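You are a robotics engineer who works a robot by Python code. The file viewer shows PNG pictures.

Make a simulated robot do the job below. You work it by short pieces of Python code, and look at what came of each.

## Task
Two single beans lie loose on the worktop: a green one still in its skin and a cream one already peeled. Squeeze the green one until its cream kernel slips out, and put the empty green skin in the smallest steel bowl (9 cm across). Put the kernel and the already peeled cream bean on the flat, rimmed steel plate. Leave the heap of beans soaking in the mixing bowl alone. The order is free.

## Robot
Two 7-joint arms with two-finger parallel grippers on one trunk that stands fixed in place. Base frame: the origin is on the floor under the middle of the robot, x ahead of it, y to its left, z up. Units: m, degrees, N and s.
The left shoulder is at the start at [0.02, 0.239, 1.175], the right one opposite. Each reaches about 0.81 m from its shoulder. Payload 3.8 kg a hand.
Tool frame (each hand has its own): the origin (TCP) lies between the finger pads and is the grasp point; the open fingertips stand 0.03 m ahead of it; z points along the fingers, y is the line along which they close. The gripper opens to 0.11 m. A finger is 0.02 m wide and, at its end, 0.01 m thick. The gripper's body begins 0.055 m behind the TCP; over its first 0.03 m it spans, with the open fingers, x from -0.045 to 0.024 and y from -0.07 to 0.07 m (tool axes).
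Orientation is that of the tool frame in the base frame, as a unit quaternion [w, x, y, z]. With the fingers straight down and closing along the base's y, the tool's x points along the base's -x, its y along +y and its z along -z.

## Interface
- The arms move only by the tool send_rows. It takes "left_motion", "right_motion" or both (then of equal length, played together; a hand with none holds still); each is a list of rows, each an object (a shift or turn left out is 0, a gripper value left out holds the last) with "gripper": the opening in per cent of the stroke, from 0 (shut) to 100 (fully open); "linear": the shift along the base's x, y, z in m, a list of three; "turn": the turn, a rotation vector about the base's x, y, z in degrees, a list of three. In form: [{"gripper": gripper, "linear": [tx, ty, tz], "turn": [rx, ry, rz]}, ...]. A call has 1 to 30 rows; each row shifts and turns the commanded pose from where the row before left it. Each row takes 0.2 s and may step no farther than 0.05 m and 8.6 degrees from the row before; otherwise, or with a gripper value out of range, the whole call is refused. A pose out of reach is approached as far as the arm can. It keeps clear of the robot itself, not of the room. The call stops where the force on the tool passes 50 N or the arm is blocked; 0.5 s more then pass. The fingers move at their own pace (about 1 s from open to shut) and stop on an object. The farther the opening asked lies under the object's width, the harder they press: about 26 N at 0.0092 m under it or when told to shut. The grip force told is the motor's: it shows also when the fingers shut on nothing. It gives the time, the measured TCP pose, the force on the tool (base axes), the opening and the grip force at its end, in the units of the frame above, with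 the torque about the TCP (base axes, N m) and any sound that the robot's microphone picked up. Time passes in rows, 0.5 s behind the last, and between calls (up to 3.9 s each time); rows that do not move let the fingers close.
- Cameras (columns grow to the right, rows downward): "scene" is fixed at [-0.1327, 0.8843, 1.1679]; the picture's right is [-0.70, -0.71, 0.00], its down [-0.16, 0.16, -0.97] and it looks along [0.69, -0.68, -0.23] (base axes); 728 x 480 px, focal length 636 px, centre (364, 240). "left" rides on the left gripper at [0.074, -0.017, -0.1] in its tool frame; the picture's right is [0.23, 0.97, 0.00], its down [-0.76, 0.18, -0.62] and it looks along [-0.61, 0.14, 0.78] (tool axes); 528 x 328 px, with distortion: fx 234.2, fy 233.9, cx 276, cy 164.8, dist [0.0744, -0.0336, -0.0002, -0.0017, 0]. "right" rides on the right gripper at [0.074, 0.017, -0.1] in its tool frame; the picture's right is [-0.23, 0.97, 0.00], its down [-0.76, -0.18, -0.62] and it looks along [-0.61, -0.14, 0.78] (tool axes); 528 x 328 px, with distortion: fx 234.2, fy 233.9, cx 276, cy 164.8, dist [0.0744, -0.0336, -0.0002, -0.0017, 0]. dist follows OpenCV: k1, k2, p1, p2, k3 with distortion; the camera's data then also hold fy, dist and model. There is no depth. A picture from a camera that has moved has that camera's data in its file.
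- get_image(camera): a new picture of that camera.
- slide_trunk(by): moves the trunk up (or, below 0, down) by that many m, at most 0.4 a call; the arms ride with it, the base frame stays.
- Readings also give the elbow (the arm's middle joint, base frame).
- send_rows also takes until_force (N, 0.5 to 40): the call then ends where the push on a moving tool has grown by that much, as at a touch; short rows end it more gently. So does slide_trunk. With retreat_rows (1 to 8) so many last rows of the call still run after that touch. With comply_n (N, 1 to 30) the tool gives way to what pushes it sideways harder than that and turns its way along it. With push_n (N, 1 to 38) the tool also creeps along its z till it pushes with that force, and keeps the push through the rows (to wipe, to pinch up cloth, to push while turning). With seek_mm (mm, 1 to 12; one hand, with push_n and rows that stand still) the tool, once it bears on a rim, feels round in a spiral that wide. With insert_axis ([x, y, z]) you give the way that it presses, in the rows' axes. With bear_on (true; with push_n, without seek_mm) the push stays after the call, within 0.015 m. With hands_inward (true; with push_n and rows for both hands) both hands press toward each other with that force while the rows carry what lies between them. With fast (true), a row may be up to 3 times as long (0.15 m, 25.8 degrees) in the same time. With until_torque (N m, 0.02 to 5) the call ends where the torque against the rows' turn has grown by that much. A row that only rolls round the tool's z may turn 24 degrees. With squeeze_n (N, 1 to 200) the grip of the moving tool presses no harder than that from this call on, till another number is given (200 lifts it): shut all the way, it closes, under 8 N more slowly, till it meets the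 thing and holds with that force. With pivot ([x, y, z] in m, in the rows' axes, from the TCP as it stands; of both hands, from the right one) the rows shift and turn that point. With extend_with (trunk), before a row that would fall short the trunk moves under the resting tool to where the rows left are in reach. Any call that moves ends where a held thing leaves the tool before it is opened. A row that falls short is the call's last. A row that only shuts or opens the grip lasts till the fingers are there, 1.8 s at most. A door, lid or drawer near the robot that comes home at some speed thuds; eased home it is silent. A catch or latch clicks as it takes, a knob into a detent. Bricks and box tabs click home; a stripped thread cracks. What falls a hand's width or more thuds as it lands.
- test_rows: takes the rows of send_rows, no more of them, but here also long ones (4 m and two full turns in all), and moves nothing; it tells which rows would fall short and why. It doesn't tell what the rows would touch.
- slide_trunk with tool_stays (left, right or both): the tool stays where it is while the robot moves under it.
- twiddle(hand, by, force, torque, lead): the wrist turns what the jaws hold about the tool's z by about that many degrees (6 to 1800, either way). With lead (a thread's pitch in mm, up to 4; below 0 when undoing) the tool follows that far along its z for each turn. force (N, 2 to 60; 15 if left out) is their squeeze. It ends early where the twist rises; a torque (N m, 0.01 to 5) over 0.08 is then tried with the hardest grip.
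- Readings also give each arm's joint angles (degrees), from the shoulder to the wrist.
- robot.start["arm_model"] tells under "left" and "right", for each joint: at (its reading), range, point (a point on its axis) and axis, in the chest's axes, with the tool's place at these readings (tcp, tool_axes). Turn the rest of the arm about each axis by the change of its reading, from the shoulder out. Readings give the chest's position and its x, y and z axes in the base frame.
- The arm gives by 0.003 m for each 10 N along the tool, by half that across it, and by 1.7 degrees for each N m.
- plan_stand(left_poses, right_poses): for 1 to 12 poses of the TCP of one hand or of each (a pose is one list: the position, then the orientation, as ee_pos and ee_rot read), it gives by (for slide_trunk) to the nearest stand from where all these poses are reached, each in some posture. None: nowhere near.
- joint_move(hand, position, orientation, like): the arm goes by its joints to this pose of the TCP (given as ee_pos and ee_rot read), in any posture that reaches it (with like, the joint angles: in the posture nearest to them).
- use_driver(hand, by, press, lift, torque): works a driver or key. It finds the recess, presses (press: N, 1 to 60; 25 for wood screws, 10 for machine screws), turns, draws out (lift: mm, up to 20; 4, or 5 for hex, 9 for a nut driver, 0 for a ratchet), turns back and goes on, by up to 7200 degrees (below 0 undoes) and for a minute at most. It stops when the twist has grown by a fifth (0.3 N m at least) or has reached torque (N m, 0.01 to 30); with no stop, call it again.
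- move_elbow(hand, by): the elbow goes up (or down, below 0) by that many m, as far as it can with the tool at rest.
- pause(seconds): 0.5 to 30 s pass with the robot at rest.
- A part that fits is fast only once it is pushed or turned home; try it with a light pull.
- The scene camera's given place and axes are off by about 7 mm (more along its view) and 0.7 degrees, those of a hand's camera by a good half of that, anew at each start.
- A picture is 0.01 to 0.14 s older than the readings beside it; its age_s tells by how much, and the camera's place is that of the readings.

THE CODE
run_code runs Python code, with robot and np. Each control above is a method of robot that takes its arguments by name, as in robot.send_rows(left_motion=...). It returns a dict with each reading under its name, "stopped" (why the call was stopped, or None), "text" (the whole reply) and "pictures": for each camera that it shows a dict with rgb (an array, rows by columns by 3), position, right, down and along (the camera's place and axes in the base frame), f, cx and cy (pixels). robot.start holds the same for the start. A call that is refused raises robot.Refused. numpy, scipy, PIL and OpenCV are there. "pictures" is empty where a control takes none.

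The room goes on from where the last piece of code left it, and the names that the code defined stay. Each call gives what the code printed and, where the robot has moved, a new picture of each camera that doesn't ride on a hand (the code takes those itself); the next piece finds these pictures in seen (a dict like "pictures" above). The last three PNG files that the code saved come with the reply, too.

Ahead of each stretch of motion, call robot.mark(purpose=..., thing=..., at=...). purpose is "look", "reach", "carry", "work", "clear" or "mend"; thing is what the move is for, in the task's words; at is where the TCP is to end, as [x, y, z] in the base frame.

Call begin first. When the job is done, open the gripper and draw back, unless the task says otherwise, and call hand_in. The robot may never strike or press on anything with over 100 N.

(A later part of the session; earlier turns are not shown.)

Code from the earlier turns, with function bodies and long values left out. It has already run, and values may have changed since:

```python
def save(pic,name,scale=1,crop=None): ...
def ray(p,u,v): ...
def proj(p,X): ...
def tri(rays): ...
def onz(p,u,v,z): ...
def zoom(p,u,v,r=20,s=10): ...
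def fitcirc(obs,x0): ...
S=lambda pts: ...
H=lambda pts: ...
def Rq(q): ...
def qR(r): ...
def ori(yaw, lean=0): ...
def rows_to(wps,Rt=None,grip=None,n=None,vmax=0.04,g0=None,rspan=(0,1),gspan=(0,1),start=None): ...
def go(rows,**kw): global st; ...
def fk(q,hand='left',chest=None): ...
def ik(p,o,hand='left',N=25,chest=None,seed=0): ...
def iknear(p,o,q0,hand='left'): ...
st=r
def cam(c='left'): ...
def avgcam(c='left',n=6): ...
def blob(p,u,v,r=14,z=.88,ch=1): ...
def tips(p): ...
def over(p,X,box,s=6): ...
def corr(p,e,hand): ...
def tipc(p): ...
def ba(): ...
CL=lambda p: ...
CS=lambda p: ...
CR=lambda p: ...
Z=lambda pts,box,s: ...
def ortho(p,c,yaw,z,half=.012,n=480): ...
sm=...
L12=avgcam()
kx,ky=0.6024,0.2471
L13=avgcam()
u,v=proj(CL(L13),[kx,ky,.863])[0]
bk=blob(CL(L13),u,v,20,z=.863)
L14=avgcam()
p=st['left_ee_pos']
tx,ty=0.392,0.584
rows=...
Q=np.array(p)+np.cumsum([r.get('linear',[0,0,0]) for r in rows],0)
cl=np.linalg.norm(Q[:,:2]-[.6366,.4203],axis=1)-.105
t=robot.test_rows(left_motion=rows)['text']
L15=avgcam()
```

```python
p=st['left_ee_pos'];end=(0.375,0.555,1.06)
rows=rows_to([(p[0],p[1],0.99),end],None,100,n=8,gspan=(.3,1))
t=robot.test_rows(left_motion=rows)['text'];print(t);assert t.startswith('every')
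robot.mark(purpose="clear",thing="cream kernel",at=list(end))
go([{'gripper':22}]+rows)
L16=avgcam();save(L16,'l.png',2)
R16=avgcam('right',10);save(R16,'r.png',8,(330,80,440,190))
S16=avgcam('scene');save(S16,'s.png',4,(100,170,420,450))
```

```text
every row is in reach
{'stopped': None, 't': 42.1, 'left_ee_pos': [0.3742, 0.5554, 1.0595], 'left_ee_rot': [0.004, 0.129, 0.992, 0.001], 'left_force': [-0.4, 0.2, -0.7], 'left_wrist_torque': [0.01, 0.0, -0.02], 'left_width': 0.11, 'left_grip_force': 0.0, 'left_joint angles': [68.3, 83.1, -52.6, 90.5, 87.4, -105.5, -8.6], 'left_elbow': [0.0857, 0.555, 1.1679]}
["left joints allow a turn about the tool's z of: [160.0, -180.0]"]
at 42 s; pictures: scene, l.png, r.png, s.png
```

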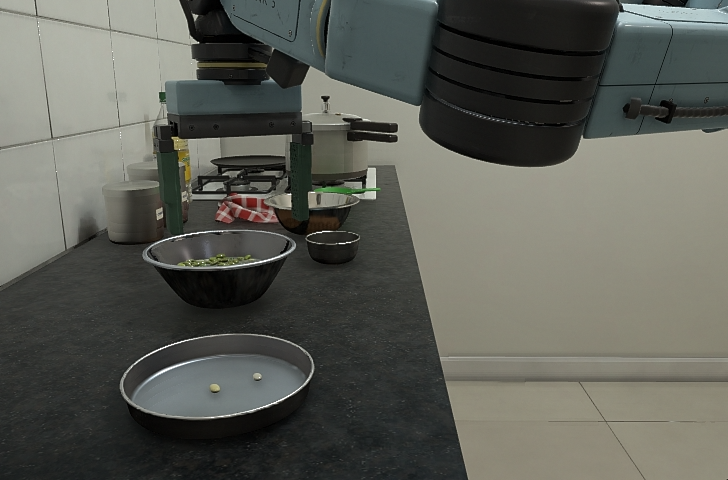

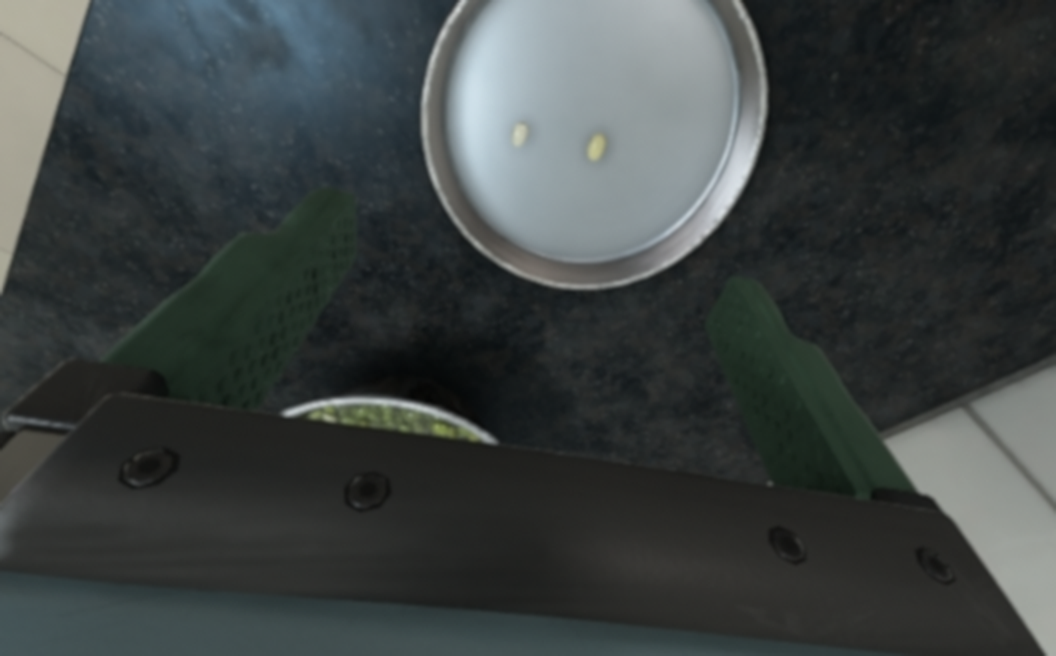

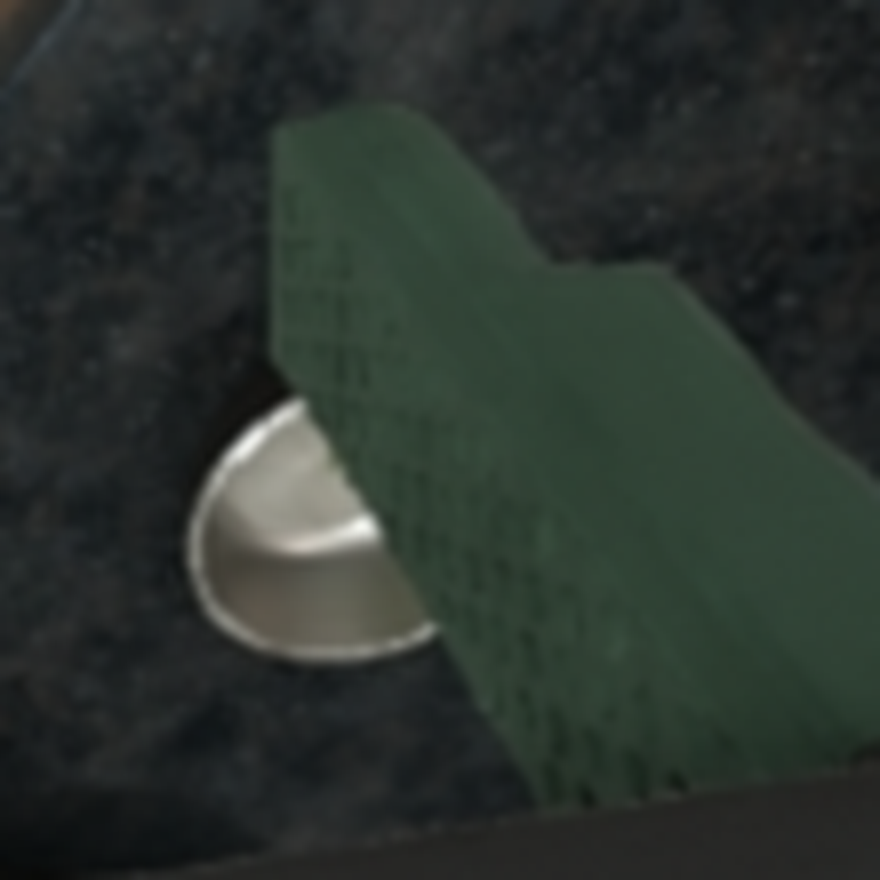

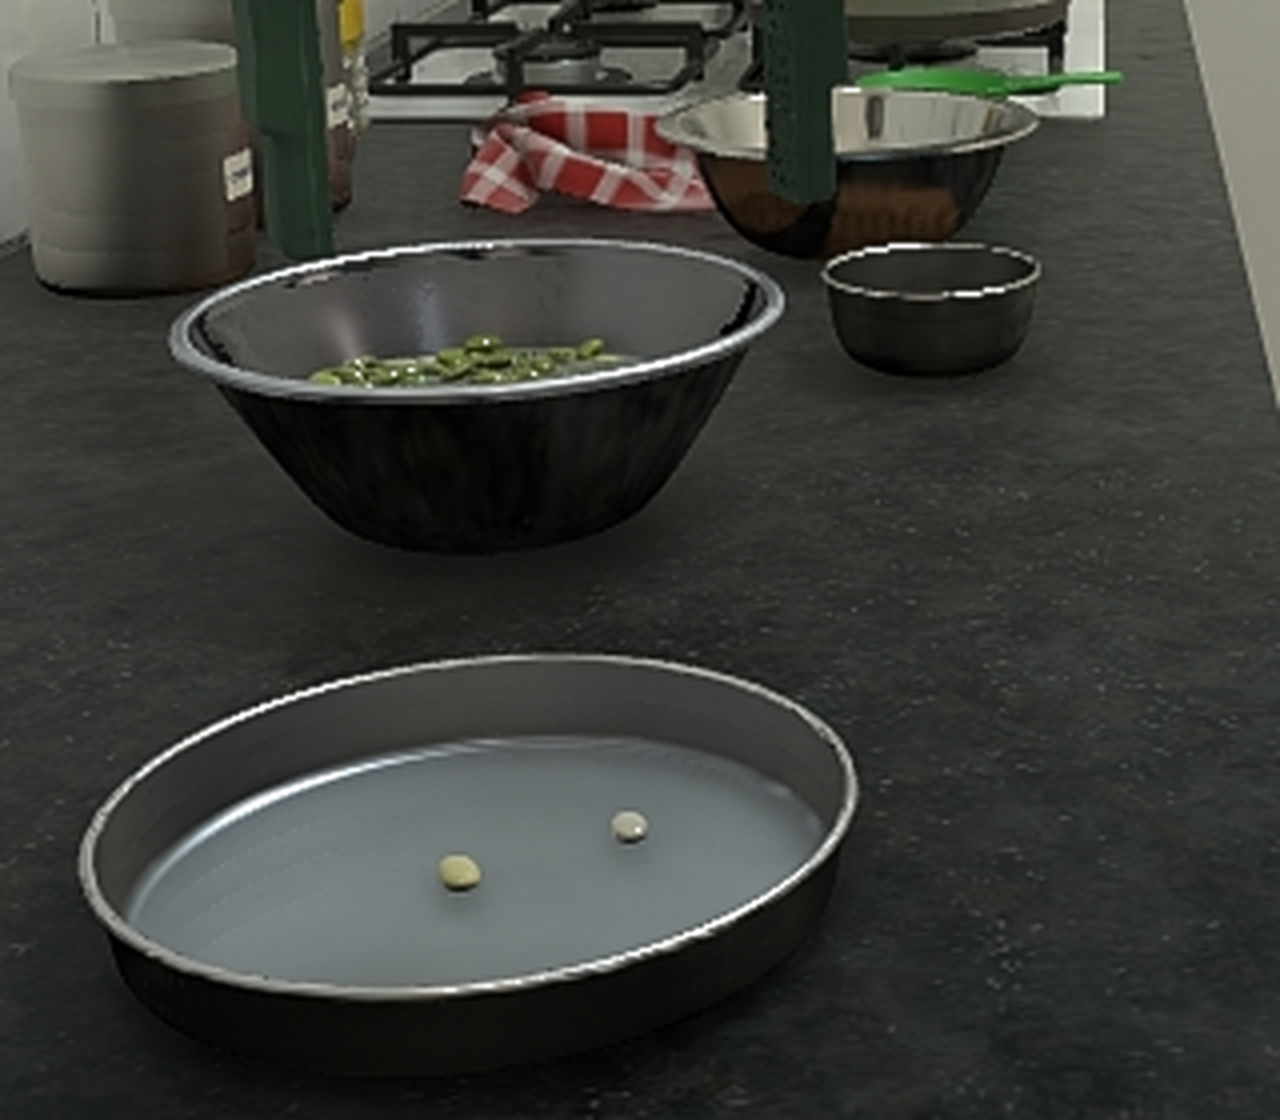

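```python
sk=onz(CL(L12),190+550/6-.5,70+335/6-.5,.864);print(sk,'from bowl centre',np.linalg.norm(sk[:2]-sm[:2]))
R16['R']=Rq(st['right_ee_rot'])
save(over(CR(R16),sk,(340,115,410,175),12),'r.png')
```

```text
[0.6711 0.1863 0.864 ] from bowl centre 0.0043778837156611536
at 42 s; pictures: r.png
```

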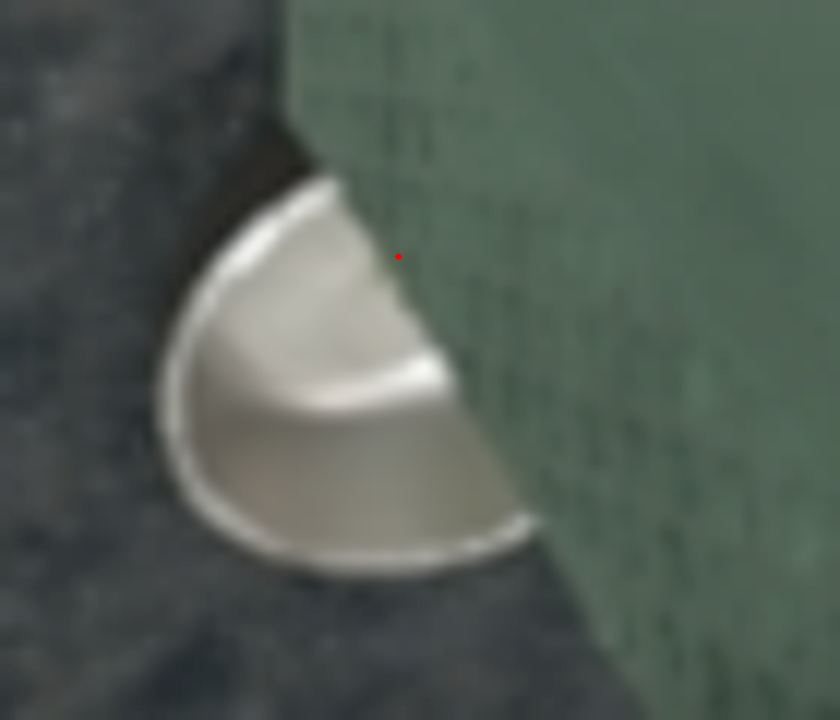

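Request:
hand_in()

```text
Handed in.
```

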